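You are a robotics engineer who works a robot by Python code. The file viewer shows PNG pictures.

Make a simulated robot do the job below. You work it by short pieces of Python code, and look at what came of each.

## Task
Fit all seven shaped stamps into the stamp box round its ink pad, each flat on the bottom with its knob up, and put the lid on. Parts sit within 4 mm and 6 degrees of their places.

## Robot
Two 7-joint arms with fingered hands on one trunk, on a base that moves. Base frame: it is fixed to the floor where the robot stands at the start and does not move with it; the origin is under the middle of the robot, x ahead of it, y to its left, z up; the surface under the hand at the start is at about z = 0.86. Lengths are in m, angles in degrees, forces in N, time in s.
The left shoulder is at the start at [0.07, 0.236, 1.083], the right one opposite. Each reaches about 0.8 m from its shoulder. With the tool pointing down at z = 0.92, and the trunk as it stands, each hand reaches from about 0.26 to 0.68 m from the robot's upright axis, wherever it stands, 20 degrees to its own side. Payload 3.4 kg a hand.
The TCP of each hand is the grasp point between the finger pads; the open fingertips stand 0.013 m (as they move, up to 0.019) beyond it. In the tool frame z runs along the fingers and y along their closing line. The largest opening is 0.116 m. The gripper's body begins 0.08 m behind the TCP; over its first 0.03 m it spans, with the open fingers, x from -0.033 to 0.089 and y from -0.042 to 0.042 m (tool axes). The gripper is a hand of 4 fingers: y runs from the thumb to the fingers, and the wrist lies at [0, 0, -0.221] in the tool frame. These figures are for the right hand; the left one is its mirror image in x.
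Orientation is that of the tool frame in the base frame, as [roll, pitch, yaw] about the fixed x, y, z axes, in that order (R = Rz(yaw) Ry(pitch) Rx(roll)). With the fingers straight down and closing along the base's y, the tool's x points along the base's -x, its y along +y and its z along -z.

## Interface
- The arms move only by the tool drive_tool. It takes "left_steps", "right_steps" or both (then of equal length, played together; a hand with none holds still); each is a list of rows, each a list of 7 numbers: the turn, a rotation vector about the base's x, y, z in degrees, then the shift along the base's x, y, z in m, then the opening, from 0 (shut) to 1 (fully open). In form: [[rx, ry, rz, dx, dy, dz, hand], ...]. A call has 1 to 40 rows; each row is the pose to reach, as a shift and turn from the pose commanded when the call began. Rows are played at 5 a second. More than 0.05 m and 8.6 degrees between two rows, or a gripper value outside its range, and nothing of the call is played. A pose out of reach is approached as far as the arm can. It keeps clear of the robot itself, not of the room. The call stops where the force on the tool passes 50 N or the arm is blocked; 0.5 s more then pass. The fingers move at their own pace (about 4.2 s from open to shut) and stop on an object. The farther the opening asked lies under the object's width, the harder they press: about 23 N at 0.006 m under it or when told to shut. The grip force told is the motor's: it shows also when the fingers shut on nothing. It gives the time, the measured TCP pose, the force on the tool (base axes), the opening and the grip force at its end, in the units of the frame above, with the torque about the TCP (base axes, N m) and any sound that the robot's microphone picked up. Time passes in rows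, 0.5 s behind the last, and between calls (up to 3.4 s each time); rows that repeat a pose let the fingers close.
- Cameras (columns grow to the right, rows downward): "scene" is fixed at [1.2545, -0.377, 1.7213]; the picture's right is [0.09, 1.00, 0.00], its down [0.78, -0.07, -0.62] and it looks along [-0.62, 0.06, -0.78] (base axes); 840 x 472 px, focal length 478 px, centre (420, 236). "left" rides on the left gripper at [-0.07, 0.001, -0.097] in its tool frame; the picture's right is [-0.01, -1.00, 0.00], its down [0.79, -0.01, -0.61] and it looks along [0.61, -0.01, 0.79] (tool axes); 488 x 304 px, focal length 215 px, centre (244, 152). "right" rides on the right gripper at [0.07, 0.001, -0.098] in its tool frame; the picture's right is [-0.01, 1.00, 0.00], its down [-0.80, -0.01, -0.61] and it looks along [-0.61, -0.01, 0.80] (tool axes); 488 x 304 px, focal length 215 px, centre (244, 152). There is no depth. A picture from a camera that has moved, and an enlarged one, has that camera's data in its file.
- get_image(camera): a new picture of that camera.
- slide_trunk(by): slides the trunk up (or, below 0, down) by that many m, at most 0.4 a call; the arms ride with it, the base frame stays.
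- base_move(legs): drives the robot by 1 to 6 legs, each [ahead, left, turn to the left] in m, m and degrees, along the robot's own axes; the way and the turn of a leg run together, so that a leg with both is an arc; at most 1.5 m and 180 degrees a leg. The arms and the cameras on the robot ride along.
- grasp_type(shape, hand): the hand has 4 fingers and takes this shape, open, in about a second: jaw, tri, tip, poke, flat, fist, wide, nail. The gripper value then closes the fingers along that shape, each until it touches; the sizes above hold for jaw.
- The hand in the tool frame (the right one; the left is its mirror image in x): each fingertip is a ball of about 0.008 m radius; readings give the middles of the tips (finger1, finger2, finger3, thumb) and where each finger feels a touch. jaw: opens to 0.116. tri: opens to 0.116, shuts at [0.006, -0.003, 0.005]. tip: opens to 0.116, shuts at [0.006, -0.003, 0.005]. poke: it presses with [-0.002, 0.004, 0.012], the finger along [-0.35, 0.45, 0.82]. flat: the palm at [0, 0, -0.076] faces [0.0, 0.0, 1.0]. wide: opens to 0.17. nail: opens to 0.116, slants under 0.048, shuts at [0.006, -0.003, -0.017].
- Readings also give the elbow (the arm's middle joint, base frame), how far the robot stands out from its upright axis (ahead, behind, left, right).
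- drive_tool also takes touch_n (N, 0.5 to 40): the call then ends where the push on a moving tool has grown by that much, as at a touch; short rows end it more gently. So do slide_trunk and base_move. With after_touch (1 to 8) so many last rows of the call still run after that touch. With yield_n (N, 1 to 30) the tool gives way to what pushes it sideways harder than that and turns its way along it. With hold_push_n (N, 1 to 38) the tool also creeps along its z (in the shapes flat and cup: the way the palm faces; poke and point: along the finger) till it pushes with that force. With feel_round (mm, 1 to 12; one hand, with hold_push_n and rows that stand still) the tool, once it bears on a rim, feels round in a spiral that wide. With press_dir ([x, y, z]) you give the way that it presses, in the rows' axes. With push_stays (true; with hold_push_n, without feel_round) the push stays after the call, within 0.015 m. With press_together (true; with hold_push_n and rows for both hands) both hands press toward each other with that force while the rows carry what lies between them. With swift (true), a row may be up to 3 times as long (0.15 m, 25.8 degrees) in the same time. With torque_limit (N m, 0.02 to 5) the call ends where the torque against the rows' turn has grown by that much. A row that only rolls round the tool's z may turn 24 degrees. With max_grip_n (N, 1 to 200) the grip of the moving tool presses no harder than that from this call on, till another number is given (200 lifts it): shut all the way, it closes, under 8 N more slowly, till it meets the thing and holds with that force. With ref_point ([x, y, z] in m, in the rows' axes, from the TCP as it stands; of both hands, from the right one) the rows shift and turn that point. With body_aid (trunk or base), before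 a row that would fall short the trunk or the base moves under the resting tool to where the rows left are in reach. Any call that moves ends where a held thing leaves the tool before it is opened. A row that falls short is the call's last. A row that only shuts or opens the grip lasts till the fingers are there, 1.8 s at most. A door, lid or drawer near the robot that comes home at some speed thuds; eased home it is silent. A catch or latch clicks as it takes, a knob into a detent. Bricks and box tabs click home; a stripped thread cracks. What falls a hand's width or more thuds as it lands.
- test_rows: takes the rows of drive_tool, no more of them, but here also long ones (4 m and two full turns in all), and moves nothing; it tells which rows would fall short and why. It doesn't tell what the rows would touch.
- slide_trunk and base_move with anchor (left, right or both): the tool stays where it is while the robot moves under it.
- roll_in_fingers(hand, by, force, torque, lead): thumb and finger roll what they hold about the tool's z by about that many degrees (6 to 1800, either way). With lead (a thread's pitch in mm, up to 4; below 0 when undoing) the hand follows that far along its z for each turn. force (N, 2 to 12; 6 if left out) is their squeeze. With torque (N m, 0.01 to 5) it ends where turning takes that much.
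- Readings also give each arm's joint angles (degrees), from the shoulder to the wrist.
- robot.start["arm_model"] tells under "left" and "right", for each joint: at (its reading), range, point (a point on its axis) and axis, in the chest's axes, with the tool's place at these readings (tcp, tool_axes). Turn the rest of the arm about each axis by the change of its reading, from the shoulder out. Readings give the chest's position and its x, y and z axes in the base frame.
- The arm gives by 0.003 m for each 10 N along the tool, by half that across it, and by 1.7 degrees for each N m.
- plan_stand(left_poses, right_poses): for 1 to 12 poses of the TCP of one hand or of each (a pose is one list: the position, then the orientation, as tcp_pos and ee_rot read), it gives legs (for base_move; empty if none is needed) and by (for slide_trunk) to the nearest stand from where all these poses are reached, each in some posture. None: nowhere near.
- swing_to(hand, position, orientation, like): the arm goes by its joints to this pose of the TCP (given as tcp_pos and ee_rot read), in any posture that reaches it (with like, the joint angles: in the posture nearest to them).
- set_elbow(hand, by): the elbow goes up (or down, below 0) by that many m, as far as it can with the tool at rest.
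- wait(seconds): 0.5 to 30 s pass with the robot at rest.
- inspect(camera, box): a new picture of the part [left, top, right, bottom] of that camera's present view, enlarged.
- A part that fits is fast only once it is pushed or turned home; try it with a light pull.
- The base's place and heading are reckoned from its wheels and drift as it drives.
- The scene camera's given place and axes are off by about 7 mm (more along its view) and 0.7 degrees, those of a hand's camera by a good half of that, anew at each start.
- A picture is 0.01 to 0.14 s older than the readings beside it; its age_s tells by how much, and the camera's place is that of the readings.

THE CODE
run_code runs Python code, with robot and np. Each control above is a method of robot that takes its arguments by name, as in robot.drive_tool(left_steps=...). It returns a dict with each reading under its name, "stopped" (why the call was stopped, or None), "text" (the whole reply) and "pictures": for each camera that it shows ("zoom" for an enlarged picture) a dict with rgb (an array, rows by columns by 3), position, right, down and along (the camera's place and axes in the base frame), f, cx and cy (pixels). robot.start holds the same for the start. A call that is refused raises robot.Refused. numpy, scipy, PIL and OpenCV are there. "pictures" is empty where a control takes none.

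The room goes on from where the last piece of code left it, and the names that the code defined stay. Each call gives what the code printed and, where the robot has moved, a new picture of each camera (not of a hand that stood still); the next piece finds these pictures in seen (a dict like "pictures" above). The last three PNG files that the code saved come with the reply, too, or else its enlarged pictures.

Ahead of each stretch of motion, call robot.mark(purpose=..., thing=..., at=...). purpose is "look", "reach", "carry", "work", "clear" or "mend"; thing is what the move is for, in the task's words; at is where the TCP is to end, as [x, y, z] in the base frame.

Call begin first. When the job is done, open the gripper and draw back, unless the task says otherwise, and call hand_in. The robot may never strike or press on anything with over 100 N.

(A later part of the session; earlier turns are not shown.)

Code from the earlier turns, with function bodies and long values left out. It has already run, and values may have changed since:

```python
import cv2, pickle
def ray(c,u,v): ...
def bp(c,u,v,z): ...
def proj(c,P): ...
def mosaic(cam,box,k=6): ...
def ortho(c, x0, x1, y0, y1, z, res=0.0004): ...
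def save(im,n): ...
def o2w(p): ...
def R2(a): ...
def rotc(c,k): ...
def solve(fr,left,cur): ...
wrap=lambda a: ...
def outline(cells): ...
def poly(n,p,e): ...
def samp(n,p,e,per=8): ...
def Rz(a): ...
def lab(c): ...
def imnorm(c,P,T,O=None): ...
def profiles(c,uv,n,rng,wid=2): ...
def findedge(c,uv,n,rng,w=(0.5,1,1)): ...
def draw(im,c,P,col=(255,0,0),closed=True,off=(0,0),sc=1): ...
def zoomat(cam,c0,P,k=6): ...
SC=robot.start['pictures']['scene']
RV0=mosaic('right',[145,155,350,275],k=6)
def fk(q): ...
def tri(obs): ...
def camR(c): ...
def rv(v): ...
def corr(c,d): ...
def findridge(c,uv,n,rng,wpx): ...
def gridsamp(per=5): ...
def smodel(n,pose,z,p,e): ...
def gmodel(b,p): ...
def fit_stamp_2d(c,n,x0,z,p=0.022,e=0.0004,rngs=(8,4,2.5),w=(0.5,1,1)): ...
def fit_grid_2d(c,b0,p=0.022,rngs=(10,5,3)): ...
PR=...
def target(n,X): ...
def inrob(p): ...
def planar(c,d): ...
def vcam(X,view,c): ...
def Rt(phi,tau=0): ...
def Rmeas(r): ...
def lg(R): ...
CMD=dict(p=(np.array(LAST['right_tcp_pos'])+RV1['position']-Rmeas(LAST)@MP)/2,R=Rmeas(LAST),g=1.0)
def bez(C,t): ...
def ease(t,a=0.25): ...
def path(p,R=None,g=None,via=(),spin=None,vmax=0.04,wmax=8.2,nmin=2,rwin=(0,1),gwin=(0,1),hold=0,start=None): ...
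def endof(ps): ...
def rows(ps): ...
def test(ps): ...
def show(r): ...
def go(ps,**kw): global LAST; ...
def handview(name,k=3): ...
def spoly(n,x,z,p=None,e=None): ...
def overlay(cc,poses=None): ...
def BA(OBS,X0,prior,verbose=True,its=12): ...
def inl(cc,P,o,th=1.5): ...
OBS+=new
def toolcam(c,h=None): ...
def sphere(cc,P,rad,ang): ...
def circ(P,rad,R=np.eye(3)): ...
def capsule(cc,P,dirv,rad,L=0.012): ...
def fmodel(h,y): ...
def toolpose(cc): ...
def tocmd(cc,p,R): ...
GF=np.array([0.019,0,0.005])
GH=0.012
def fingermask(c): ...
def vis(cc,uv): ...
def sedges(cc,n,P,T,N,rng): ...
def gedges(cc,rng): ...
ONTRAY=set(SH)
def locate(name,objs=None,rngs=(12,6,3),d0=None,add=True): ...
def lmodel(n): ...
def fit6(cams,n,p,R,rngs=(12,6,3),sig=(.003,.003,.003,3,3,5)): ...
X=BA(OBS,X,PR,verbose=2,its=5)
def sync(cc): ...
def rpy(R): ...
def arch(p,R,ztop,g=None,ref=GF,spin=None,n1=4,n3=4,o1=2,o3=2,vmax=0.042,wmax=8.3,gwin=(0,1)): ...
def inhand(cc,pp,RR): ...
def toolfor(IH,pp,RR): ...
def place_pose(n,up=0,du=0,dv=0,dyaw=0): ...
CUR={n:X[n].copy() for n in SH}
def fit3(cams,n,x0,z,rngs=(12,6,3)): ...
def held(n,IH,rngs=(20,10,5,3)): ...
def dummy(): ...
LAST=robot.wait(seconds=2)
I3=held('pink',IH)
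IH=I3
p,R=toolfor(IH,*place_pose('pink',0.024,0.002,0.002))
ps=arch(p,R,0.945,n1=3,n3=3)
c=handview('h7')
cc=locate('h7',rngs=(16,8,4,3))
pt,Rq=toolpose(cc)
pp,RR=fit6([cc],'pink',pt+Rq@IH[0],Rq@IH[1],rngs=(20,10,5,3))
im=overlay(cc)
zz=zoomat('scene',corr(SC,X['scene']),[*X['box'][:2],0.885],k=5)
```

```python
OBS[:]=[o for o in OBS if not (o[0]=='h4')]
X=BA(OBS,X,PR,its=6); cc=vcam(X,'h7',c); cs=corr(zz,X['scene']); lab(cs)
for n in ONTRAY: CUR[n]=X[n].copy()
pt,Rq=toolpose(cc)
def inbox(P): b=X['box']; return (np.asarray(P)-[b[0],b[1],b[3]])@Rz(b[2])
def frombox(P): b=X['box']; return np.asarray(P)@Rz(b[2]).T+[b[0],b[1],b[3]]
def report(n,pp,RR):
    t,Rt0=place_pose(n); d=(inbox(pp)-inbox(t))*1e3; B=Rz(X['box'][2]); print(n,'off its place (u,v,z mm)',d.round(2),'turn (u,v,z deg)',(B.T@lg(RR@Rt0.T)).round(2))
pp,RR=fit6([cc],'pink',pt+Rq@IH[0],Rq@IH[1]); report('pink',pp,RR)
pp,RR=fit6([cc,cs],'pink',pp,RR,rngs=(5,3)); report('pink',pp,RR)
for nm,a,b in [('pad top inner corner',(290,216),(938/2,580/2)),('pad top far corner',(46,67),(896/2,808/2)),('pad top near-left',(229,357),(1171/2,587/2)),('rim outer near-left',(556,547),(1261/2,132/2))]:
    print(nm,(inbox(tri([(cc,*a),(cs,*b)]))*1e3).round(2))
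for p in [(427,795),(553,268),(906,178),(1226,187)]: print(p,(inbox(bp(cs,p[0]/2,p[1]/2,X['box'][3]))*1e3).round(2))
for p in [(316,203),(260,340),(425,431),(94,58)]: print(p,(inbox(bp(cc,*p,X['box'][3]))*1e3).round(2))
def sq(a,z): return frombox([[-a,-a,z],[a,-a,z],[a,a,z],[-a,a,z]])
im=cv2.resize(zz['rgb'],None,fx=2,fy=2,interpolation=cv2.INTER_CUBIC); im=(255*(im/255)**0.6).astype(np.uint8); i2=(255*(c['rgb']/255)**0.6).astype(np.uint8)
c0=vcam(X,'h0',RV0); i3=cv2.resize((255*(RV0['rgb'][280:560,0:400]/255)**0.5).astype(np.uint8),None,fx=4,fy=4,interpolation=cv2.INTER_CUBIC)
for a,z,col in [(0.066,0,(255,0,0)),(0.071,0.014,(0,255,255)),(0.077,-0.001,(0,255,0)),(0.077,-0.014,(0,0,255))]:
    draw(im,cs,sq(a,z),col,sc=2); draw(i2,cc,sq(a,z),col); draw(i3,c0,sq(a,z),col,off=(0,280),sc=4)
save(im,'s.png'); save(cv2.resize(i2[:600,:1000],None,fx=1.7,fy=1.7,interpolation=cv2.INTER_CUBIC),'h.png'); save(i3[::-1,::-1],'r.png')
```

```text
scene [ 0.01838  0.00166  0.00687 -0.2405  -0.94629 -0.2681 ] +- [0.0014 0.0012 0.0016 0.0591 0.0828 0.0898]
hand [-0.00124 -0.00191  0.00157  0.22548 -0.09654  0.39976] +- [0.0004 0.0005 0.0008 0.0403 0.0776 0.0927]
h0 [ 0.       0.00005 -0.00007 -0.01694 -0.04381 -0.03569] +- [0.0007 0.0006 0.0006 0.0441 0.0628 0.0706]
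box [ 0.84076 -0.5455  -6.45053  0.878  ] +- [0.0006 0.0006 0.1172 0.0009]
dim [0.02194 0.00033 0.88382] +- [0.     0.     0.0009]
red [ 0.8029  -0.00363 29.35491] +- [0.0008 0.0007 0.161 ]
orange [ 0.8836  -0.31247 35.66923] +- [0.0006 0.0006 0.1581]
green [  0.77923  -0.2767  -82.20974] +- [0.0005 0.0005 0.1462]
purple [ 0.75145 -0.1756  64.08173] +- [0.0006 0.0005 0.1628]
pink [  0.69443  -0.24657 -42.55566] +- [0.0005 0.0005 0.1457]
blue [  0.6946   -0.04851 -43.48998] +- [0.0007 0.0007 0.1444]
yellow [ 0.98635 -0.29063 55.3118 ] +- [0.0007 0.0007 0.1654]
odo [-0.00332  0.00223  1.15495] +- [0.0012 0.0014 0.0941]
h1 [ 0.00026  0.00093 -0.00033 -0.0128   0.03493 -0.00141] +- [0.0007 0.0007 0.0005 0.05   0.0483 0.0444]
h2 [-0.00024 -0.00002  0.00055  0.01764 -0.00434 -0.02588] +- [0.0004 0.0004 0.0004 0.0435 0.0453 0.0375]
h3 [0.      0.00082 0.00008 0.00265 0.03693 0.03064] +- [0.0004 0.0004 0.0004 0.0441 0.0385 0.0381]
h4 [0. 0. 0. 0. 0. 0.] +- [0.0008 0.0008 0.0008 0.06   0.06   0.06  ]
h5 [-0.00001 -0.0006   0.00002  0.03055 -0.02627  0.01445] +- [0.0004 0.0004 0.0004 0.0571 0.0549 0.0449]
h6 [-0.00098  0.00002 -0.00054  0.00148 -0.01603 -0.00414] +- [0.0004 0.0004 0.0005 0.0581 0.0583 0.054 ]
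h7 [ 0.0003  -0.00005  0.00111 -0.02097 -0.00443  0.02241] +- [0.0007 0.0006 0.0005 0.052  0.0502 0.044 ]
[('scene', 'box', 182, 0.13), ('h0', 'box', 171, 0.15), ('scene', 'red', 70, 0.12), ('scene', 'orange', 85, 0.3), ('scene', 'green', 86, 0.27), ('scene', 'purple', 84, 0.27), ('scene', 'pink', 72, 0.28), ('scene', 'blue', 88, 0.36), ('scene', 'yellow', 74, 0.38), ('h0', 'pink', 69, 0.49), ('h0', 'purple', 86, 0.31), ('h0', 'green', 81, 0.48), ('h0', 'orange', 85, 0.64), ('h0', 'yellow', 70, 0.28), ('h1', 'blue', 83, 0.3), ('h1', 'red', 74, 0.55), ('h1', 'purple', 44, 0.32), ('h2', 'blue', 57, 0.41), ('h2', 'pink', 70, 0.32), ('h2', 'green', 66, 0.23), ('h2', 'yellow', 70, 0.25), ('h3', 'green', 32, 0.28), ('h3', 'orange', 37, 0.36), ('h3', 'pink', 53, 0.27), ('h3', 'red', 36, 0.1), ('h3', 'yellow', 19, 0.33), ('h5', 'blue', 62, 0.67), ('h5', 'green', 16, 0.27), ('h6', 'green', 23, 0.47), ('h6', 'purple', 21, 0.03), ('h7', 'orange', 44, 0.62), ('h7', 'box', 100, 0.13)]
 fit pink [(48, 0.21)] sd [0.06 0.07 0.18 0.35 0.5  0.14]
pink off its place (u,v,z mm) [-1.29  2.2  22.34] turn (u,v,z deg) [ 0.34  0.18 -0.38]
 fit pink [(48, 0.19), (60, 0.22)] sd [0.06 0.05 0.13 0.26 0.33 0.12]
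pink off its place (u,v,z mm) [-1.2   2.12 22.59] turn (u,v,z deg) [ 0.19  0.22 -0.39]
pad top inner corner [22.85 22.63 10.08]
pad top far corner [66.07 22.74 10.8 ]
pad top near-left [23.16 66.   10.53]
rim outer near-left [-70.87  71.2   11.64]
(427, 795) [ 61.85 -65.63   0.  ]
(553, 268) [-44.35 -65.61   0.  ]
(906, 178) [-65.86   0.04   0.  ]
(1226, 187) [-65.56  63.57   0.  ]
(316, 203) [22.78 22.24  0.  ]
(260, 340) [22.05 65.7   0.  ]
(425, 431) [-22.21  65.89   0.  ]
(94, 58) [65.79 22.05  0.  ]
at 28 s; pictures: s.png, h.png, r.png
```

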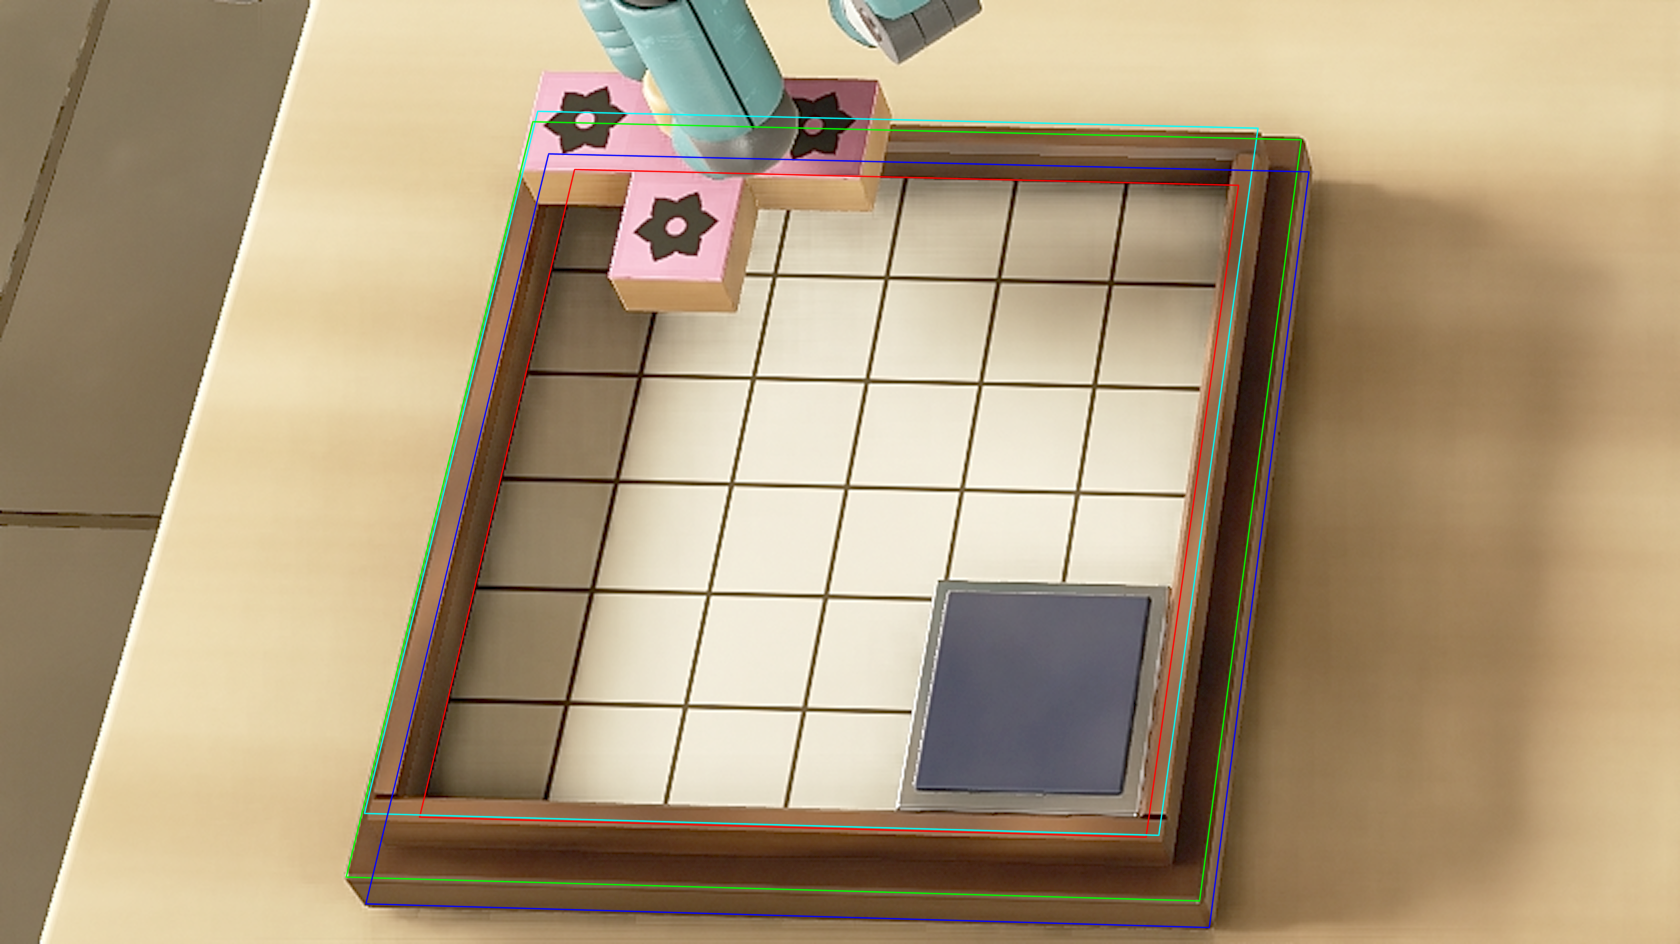

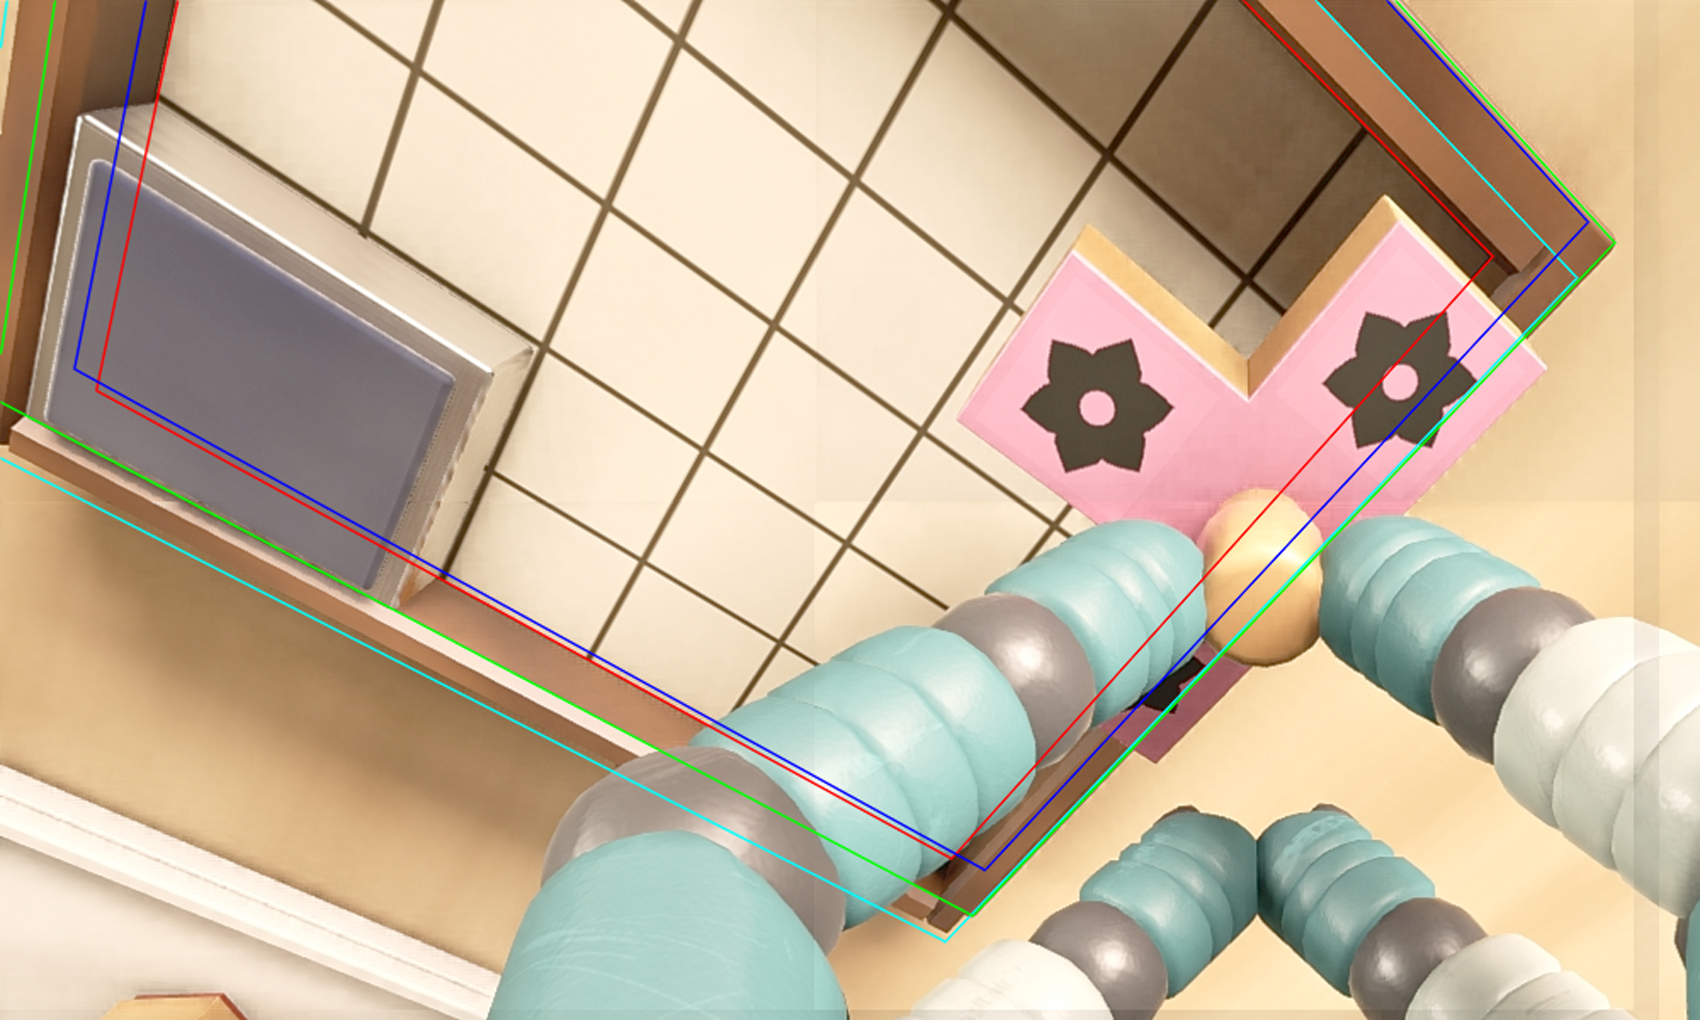

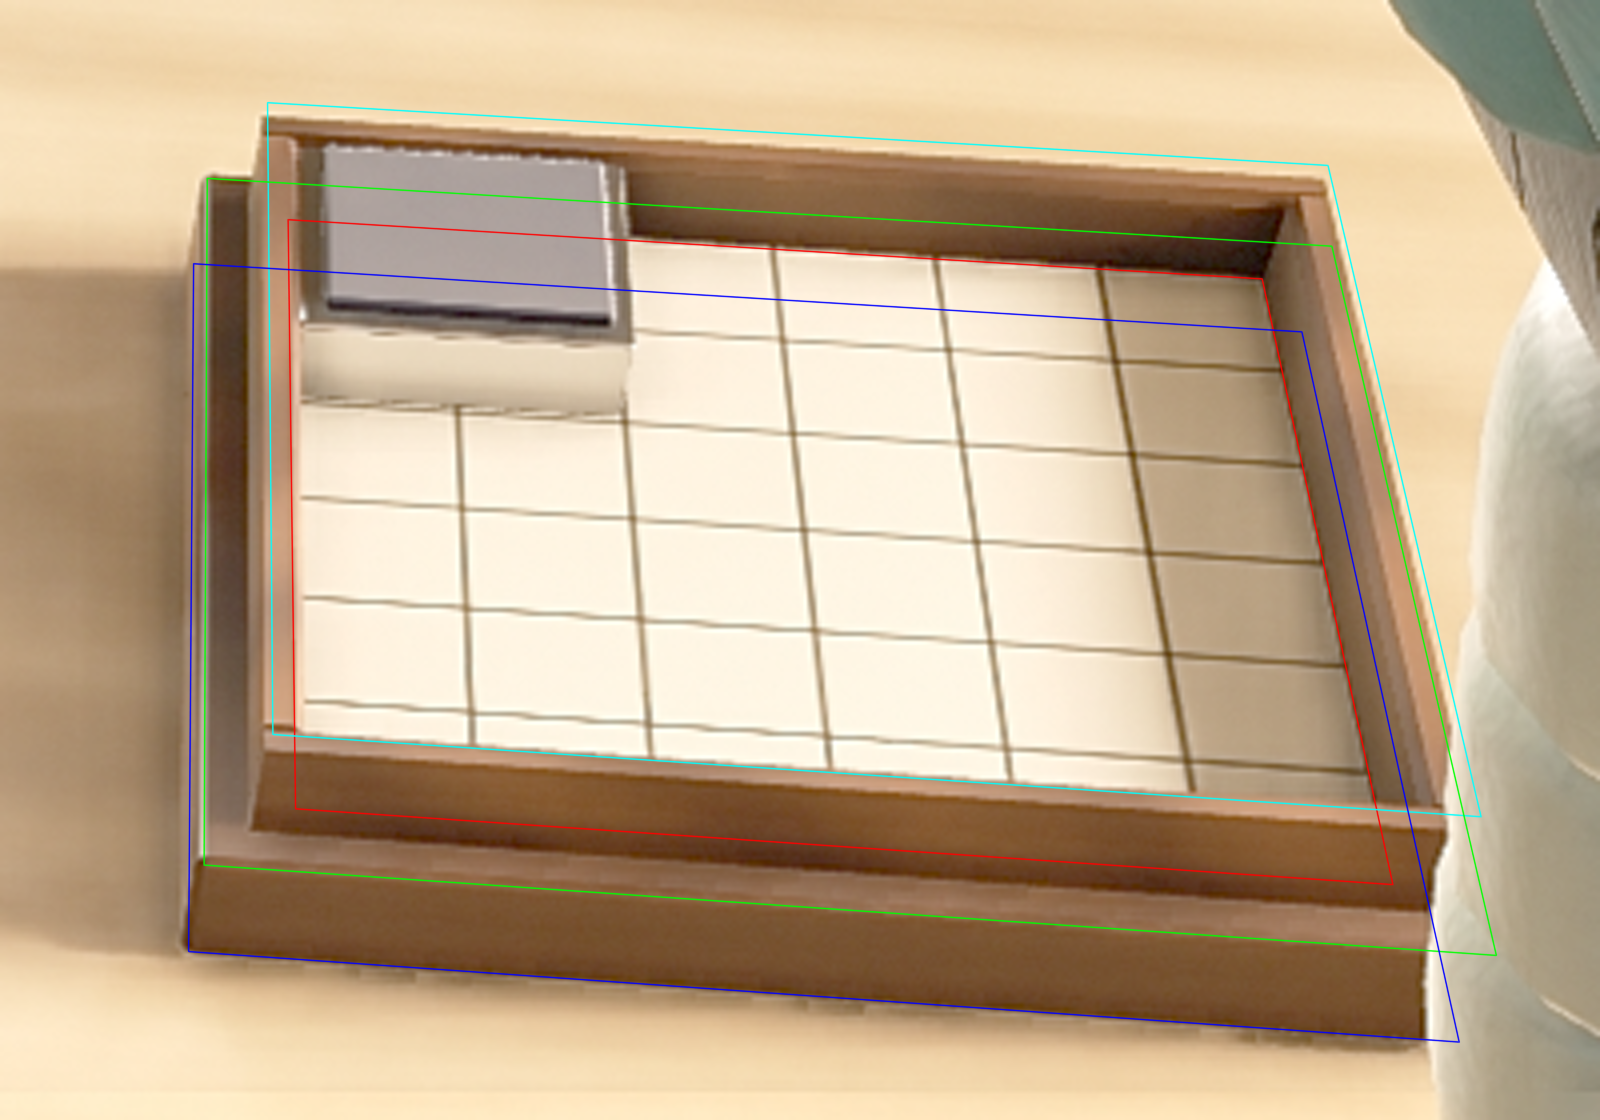

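```python
VN=[8]
def look(n=None,IH=None,pic=True,rngs=(16,8,4,3),scene=True):
    global c,cc,cs,zz
    name='h%d'%VN[0]; VN[0]+=1; c=handview(name); cc=locate(name,rngs=rngs); im=overlay2(cc); out=None
    if n:
        pt,Rq=toolpose(cc); pp,RR=fit6([cc],n,pt+Rq@IH[0],Rq@IH[1],rngs=(20,10,5,3)); report(n,pp,RR)
        if scene:
            zz=zoomat('scene',corr(SC,X['scene']),[*X['box'][:2],0.89],k=5); cs=corr(zz,X['scene']); lab(cs)
            pp,RR=fit6([cc,cs],n,pp,RR,rngs=(4,3)); report(n,pp,RR)
            i2=cv2.resize(zz['rgb'][:,120:720],None,fx=2,fy=2,interpolation=cv2.INTER_CUBIC); save(i2,'s.png')
        draw(im,cc,spoly(n,[0,0,0],0)@RR.T+pp,(0,0,255)); out=inhand(cc,pp,RR)
        print('  knob in tool',((out[0]+out[1]@[0,0,GH])*1e3).round(2),'turned in hand',lg(out[1]@IH[1].T).round(2))
    save(cv2.resize(im,None,fx=0.75,fy=0.75,interpolation=cv2.INTER_AREA),'h.png') if pic else dummy()
    sync(cc); return out
def overlay2(cc):
    im=cc['rgb'].copy()
    for n in ONTRAY:
        Q=spoly(n,X[n],X['dim'][2])
        if ((Q-cc['position'])@cc['along']).min()>0.02: draw(im,cc,Q,(0,255,255))
    for i in range(-2,3):
        for j in range(-2,3):
            P=frombox([i*X['dim'][0],j*X['dim'][0],0])
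            if (P-cc['position'])@cc['along']>0.02: draw(im,cc,circ(P,0.0012),(255,0,0))
    return im
def lower(n,IH,up=0,du=0,dv=0,dyaw=0,vmax=0.005,**kw):
    p,R=toolfor(IH,*place_pose(n,up,du,dv,dyaw)); top=np.array([*p[:2],CMD['p'][2]])
    N=max(2,int(np.ceil(abs(top[2]-p[2])/vmax/0.75))); ps=[]
    for i in range(1,N+1):
        ps.append((top+(p-top)*float(ease(i/N)),R,CMD['g']))
    return go(ps,**kw)
sync(cc); IH=inhand(cc,pp,RR)
r=lower('pink',IH,touch_n=3)
IH=look('pink',IH)
```

```text
true-cmd mm [-0.3   0.36 -1.97] [ 0.12  0.34 -0.03]
time: 29.8
right_tcp_pos: [0.7751, -0.5578, 0.9116]
right_ee_rot: [179.9, -0.2, -55.1]
right_wrist_force: [-0.8, -0.1, 0.1]
right_moment: [0.0, 0.03, -0.03]
right_finger_gap: 0.0036
right_finger_force: 3.2
right_shape: tri
right_fingertips: [[0.0194, 0.0132, 0.0047], [-0.0196, 0.0067, 0.0042], [-0.0187, -0.007, 0.0044], [0.0192, -0.012, 0.0055]]
right_touch: [[0.0173, 0.0072, 0.0053], -, -, [0.0191, -0.0062, 0.0047]]
right_joint angles: [98.1, 147.1, -75.5, 70.4, -103.4, 105.1, -30.0]
right_elbow: [0.476, -0.5525, 1.0611]
right joints allow a turn about the tool's z of: [200.0, -140.0]
trunk travel left (down, up): [-0.589, 0.351]
chest position: [0.0861, -0.3699, 1.0833]
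meas-cmd mm [ 2.5 -1.6  1.7] deg [ 0.16 -0.3   0.06]
tcp read-cmd [ 2.5 -1.6  1.7] cam-cmd [ 0.8 -0.   2. ] rot [ 0.16 -0.3   0.06] [ 0.06 -0.2   0.06]
h8 [ 0.0007  0.001   0.0015 -0.0621  0.0216 -0.015 ] [('orange', 39, 41, 0.79), ('box', 78, 78, 0.1)]
 fit pink [(48, 0.18)] sd [0.06 0.06 0.18 0.33 0.51 0.14]
pink off its place (u,v,z mm) [-0.06  0.44  1.34] turn (u,v,z deg) [ 0.42 -0.21  0.08]
 fit pink [(48, 0.23), (60, 0.24)] sd [0.05 0.05 0.13 0.27 0.34 0.12]
pink off its place (u,v,z mm) [-0.    0.41  1.48] turn (u,v,z deg) [0.12 0.03 0.11]
  knob in tool [18.64  0.77  5.34] turned in hand [-0.21 -0.1  -0.02]
true-cmd mm [-0.01  0.33  1.37] [ 0.16 -0.21  0.09]
at 30 s; pictures: scene, right, s.png, h.png
```

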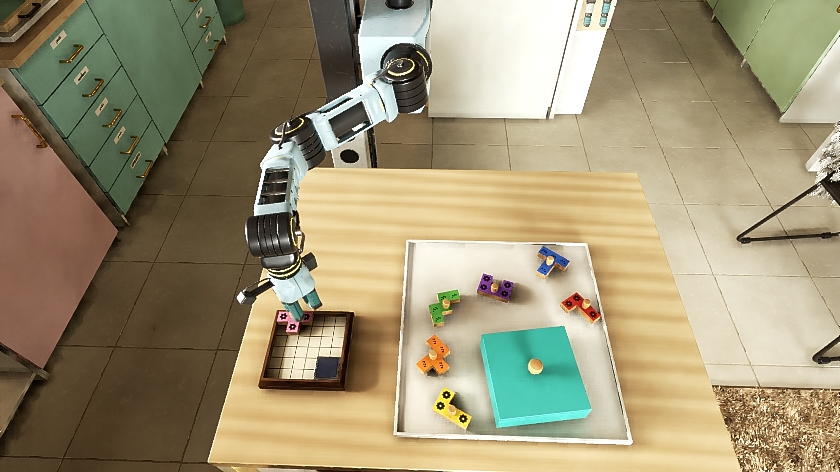

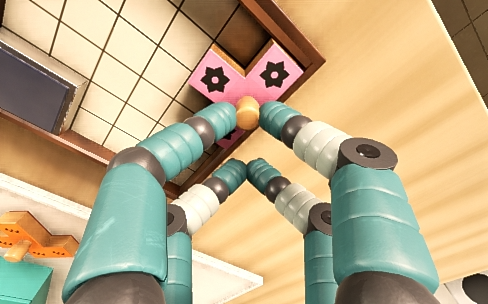

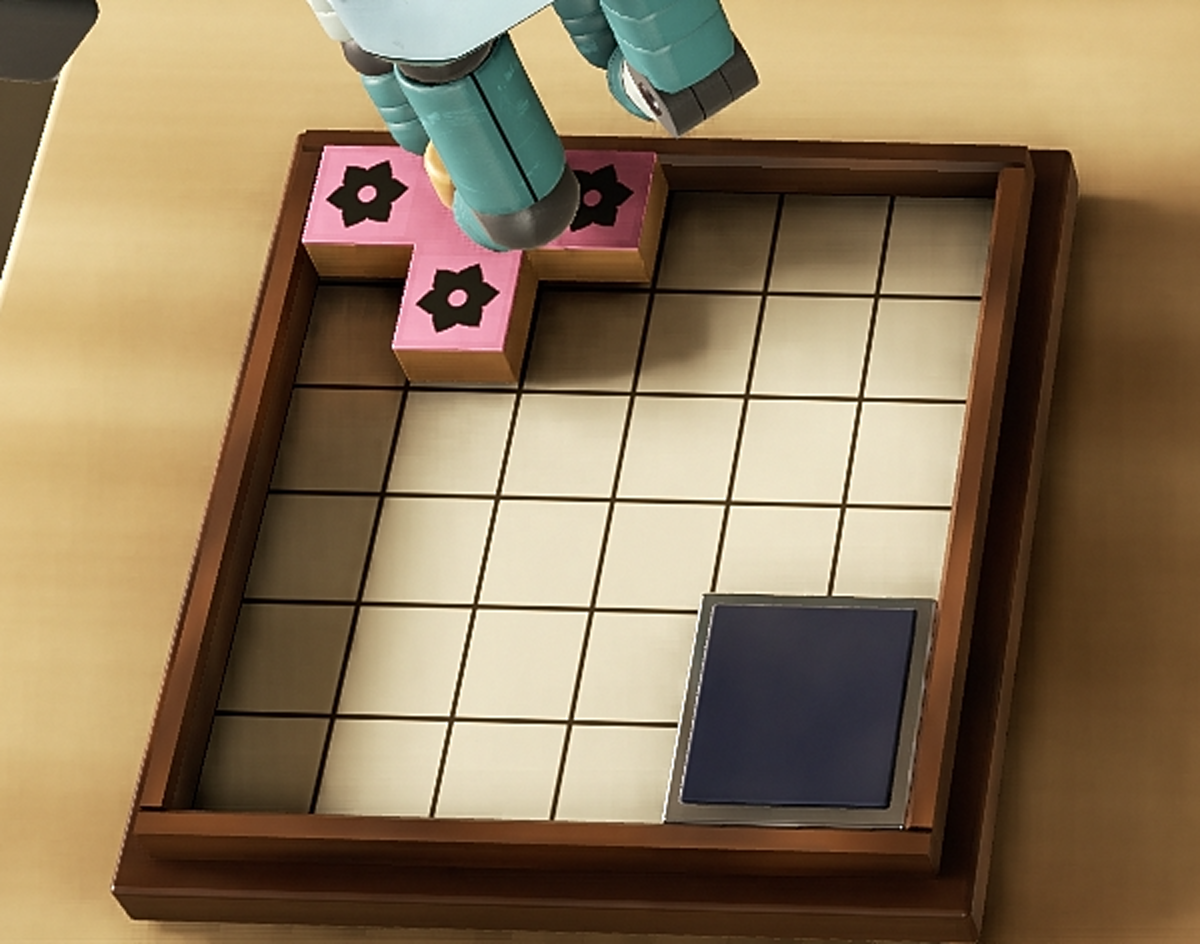

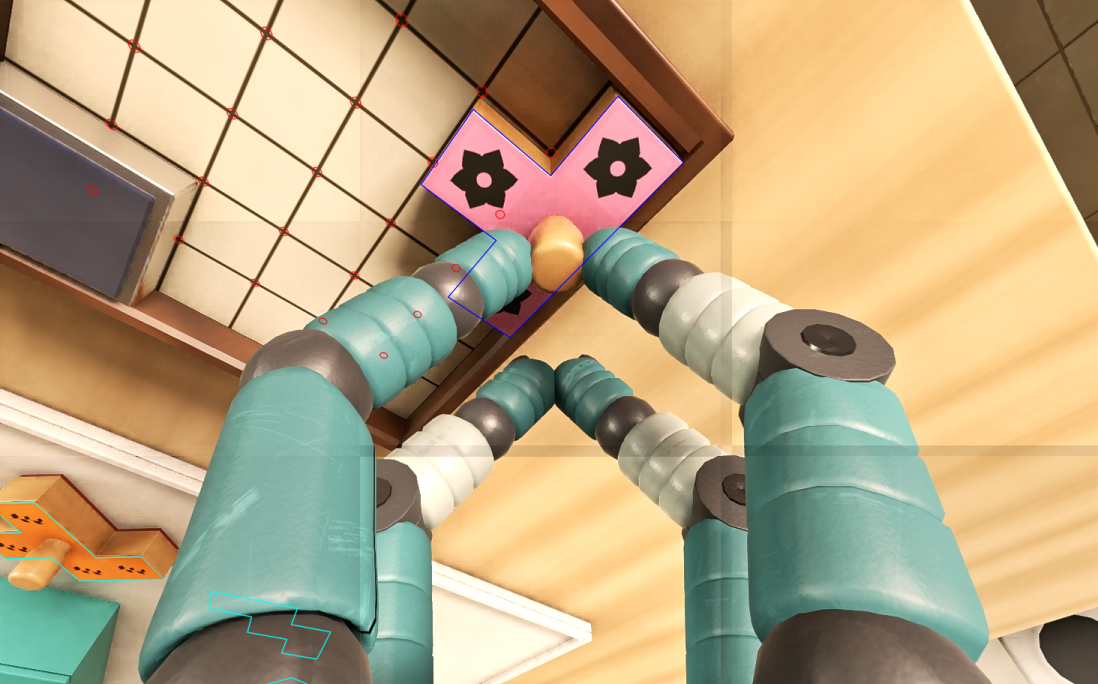

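```python
def setdown(n,IH,up=-0.0003,du=0,dv=0,dyaw=0,g=0.19,thing=''):
    p,R=toolfor(IH,*place_pose(n,up,du,dv,dyaw))
    return go([(p,R,0.0),(p,R,0.0),(p,R,g)])
r=setdown('pink',IH,du=-0.0002,dv=-0.0002)
IH=look('pink',IH)
S=np.array([0.3257,-0.3252,1.083])
def reach(ps): return np.array([np.linalg.norm(p+R@[0,0,-0.2215]-S) for p,R,g in ps]).round(3)
def grasp_pose(n,phi,tau,gh=GH,up=0):
    R=Rt(phi,tau); return np.array([*X[n][:2],X['dim'][2]+gh+up])-R@GF,R
def planjob(n,phi,tau,gh=GH):
    p,R=grasp_pose(n,phi,tau,gh); ih=(R.T@(np.array([*X[n][:2],X['dim'][2]])-p),R.T@Rz(X[n][2])); p2,R2_=toolfor(ih,*place_pose(n))
    print(n,phi,tau,reach([(p,R,0),(p+[0,0,.055],R,0),(p2,R2_,0),(p2+[0,0,.045],R2_,0)]),rpy(R2_).round())
for a in [('red',-82,20),('red',-84,22),('red',-80,22),('blue',-139,-7),('yellow',-178,33),('green',-165,0),('green',-150,-3),('purple',-164,0),('orange',-154,0),('orange',-150,5)]: planjob(*a)
```

```text
time: 31.2
right_tcp_pos: [0.7742, -0.5568, 0.9088]
right_ee_rot: [179.9, -0.2, -55.1]
right_wrist_force: [-0.5, 0.2, -0.2]
right_mean force: [0.06, 0.47, 1.74]
right_moment: [0.02, -0.01, 0.0]
right_finger_gap: 0.0235
right_finger_force: 0.0
right_shape: tri
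right_fingertips: [[0.0182, 0.0201, 0.0052], [-0.0193, 0.0179, 0.0053], [-0.0191, -0.0177, 0.0052], [0.0195, -0.02, 0.0042]]
right_joint angles: [99.5, 146.9, -74.8, 70.4, -105.1, 106.0, -30.3]
right_elbow: [0.4744, -0.5526, 1.0536]
right joints allow a turn about the tool's z of: [200.0, -140.0]
trunk travel left (down, up): [-0.589, 0.351]
chest position: [0.0863, -0.3704, 1.0825]
meas-cmd mm [ 1.9 -0.4 -0.6] deg [ 0.12 -0.08  0.09]
tcp read-cmd [ 1.9 -0.4 -0.6] cam-cmd [ 1.9  0.2 -1.4] rot [ 0.12 -0.08  0.09] [-0.02 -0.07  0.14]
h9 [ 0.0016  0.0005  0.0009 -0.0597 -0.0047 -0.003 ] [('orange', 25, 28, 0.95), ('box', 79, 79, 0.03)]
 fit pink [(51, 0.03)] sd [0.06 0.06 0.17 0.29 0.46 0.12]
pink off its place (u,v,z mm) [-0.01  0.37  0.9 ] turn (u,v,z deg) [ 0.2  -0.22  0.09]
 fit pink [(51, 0.08), (56, 0.22)] sd [0.05 0.05 0.12 0.24 0.32 0.11]
pink off its place (u,v,z mm) [0.05 0.32 1.08] turn (u,v,z deg) [0.02 0.03 0.13]
  knob in tool [18.35  0.24  2.61] turned in hand [-0.11  0.03 -0.01]
true-cmd mm [ 0.01 -0.09 -1.32] [ 0.11 -0.04  0.11]
red -82 20 [0.553 0.559 0.558 0.563] [180.  20. 152.]
red -84 22 [0.548 0.554 0.551 0.556] [180.  22. 150.]
red -80 22 [0.552 0.558 0.55  0.555] [180.  22. 154.]
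blue -139 -7 [0.509 0.515 0.558 0.564] [180.  -7. -12.]
yellow -178 33 [0.554 0.558 0.5   0.504] [ 180.   33. -150.]
green -165 0 [0.477 0.484 0.554 0.559] [180.   0. -89.]
green -150 -3 [0.486 0.493 0.542 0.548] [180.  -3. -74.]
purple -164 0 [0.472 0.48  0.502 0.508] [180.   0. -55.]
orange -154 0 [0.577 0.583 0.509 0.515] [180.   0. -16.]
orange -150 5 [0.559 0.565 0.529 0.535] [180.   5. -12.]
at 31 s; pictures: scene, right, s.png, h.png
```

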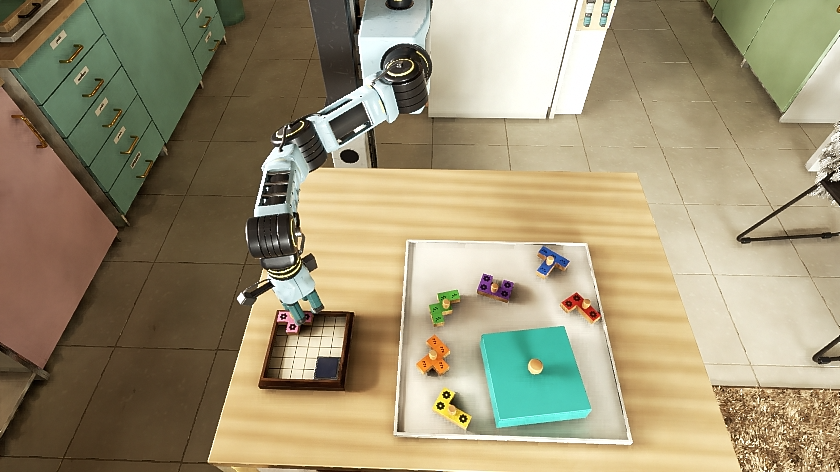

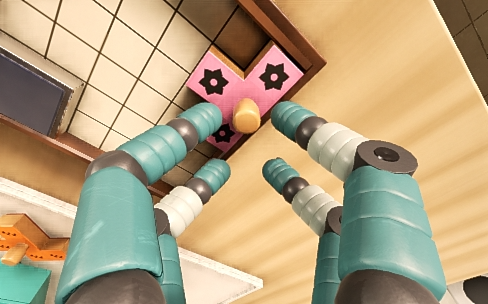

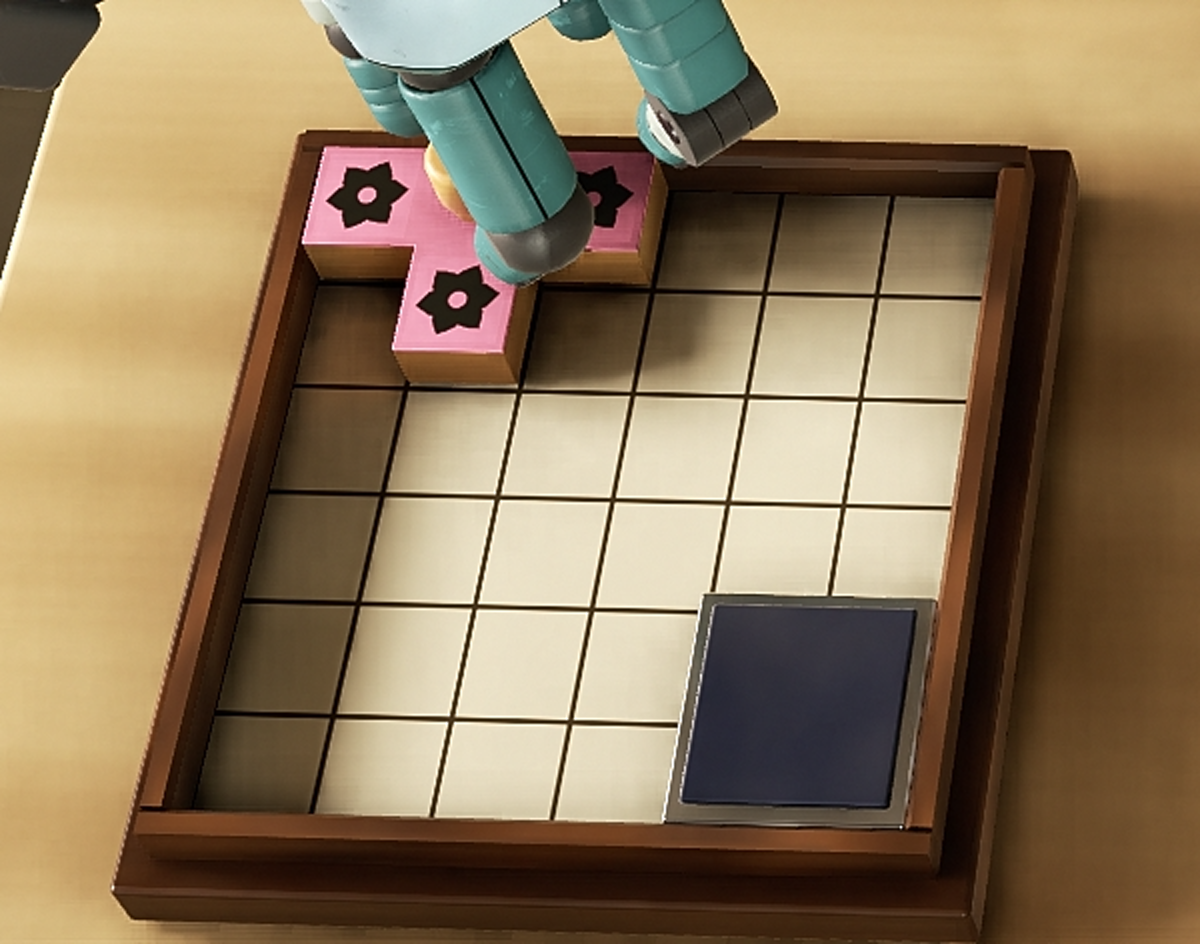

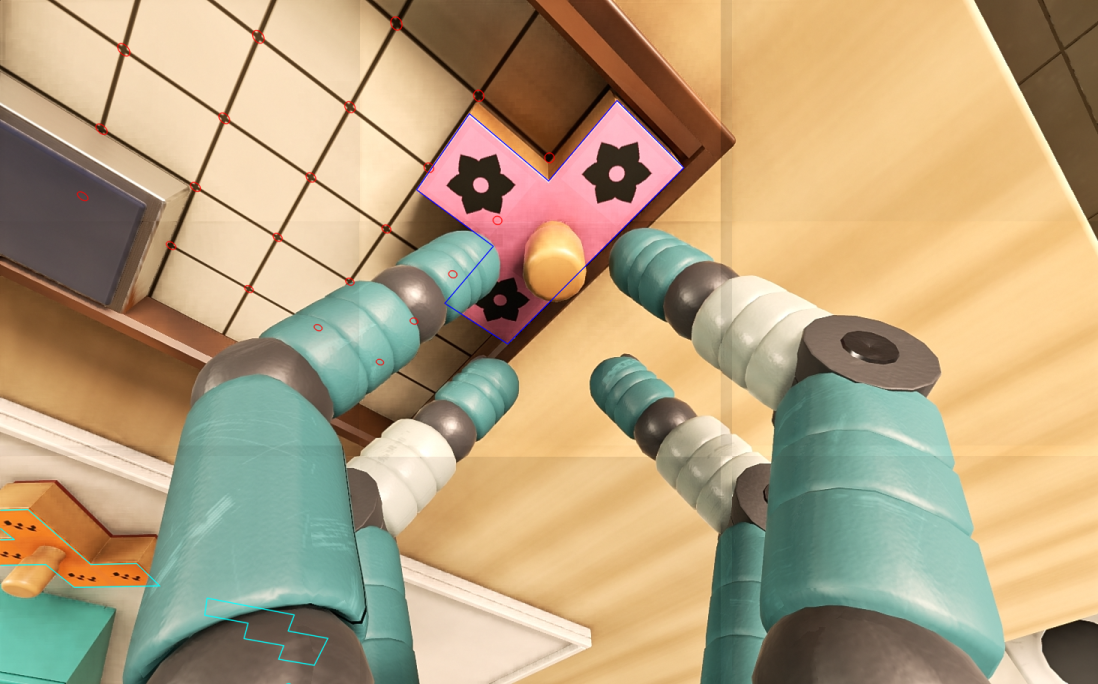

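```python
HS=0.0155
X=BA(OBS,X,PR,verbose=2,its=4); sync(vcam(X,'h9',c))
p,R=grasp_pose('red',-82,21,up=0.025)
ps=arch(p,R,0.96,g=0.21,n1=3,n3=3,o1=1,o3=3,vmax=0.046); print(reach(ps)); test(ps)
robot.mark(purpose='reach',thing='red L stamp',at=grasp_pose('red',-82,21)[0].round(3).tolist())
r=go(ps); look()
```

```text
scene [ 0.01874  0.00204  0.00587 -0.24667 -0.96296 -0.30778] +- [0.0012 0.0012 0.0014 0.058  0.0761 0.0779]
hand [-0.00125 -0.00176  0.00187  0.22158 -0.07929  0.37239] +- [0.0004 0.0005 0.0008 0.0373 0.068  0.0811]
box [ 0.84166 -0.54551 -6.42326  0.87786] +- [0.0005 0.0005 0.1019 0.0009]
dim [0.02196 0.00032 0.88351] +- [0.     0.     0.0009]
h9 [ 0.00086  0.       0.00026 -0.02514 -0.00912  0.01698] +- [0.0005 0.0004 0.0004 0.048  0.049  0.0442]
[('h9', 'orange', 25, 1.33), ('h9', 'box', 79, 0.07)]
true-cmd mm [ 1.08 -0.31  0.12] [-0.03 -0.01 -0.02]
turn -27 rows 20
[0.507 0.511 0.514 0.512 0.509 0.503 0.496 0.489 0.486 0.485 0.488 0.493 0.502 0.512 0.526 0.538 0.548 0.553 0.554 0.554]
20 rows: every row is in reach
right fingertips at the last pose, as now bent (base frame): [[0.784, -0.006, 0.921], [0.781, 0.03, 0.935], [0.817, 0.035, 0.935], [0.824, 0.0, 0.922]]
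time: 35.8
right_tcp_pos: [0.802, 0.0128, 0.9316]
right_ee_rot: [179.6, 20.6, -82.1]
right_wrist_force: [-0.1, -0.9, -0.4]
right_moment: [0.02, 0.0, -0.02]
right_finger_gap: 0.0239
right_finger_force: 0.1
right_shape: tri
right_fingertips: [[0.0182, 0.0201, 0.0052], [-0.0194, 0.02, 0.0057], [-0.0187, -0.0202, 0.005], [0.0193, -0.0205, 0.0055]]
right_joint angles: [69.7, 78.2, -45.6, 46.8, -94.6, 90.9, 43.0]
right_elbow: [0.5929, -0.2713, 1.0742]
right joints allow a turn about the tool's z of: [130.0, -210.0]
trunk travel left (down, up): [-0.589, 0.351]
chest position: [0.0861, -0.3688, 1.0824]
meas-cmd mm [ 1.   0.2 -0.4] deg [-0.45  0.32  0.04]
tcp read-cmd [ 1.   0.2 -0.4] cam-cmd [-0.4  0.5  0.7] rot [-0.45  0.32  0.04] [-0.43  0.45  0.01]
h10 [ 0.0002  0.     -0.0008  0.0582  0.0738 -0.0595] [('blue', 37, 37, 0.18), ('red', 60, 60, 0.25)]
true-cmd mm [ 0.01 -0.41  0.51] [-0.49  0.37  0.12]
at 36 s; pictures: scene, right, h.png
```

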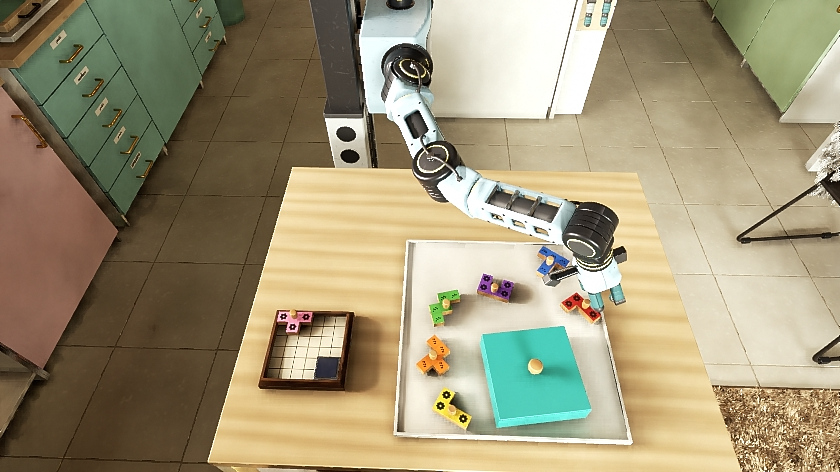

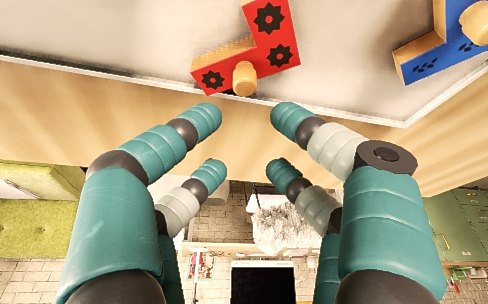

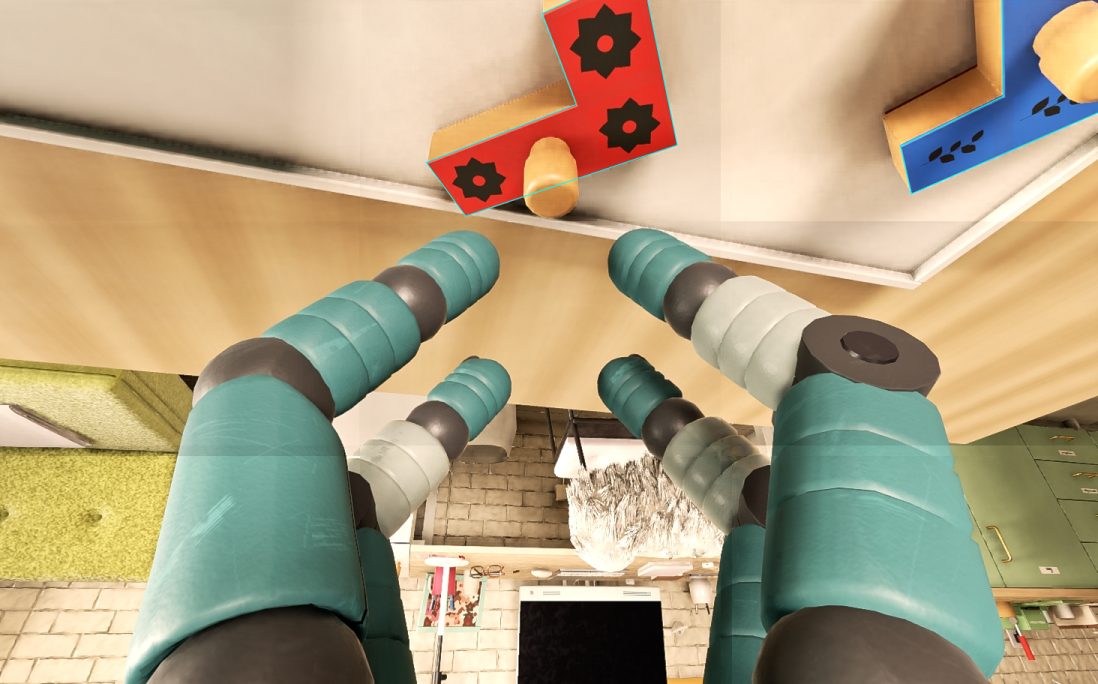

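```python
def descend(n,gh=GH):
    R=CMD['R']; p=np.array([*X[n][:2],X['dim'][2]+gh])-R@GF
    go(path(p,R,via=[[*p[:2],(p[2]+CMD['p'][2])/2]],vmax=0.012)); look()
    ih=(CMD['R'].T@(np.array([*X[n][:2],X['dim'][2]])-CMD['p']),CMD['R'].T@Rz(X[n][2]))
    e=np.array([*X[n][:2],X['dim'][2]+gh])-CMD['p']-CMD['R']@GF; print('knob - pinch (along camera side, closing, up) mm',(Rz(rpy(CMD['R'])[2]).T@e*1e3).round(2)); return ih,e
IH,e=descend('red')
```

```text
time: 36.8
right_tcp_pos: [0.8023, 0.013, 0.9066]
right_ee_rot: [179.6, 20.6, -82.2]
right_wrist_force: [1.1, -0.2, 0.4]
right_moment: [-0.02, 0.02, 0.01]
right_finger_gap: 0.0239
right_finger_force: 0.0
right_shape: tri
right_fingertips: [[0.0182, 0.0201, 0.0052], [-0.0194, 0.02, 0.0057], [-0.0187, -0.0202, 0.005], [0.0193, -0.0205, 0.0055]]
right_joint angles: [64.5, 79.2, -46.3, 47.9, -90.7, 86.6, 42.8]
right_elbow: [0.5958, -0.2792, 1.0704]
right joints allow a turn about the tool's z of: [130.0, -210.0]
trunk travel left (down, up): [-0.589, 0.351]
chest position: [0.0861, -0.3688, 1.0824]
meas-cmd mm [ 1.3  0.3 -0.3] deg [ 0.05 -0.05 -0.18]
tcp read-cmd [ 1.3  0.3 -0.3] cam-cmd [-0.5  0.1 -0.1] rot [ 0.05 -0.05 -0.18] [ 0.07  0.04 -0.06]
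h11 [-0.0002  0.0008 -0.0003  0.0575  0.0655 -0.1514] [('blue', 38, 38, 0.26), ('red', 53, 53, 0.19)]
true-cmd mm [0.39 0.32 0.58] [ 0.02 -0.1   0.02]
knob - pinch (along camera side, closing, up) mm [ 0.26 -0.46 -0.58]
at 37 s; pictures: scene, right, h.png
```

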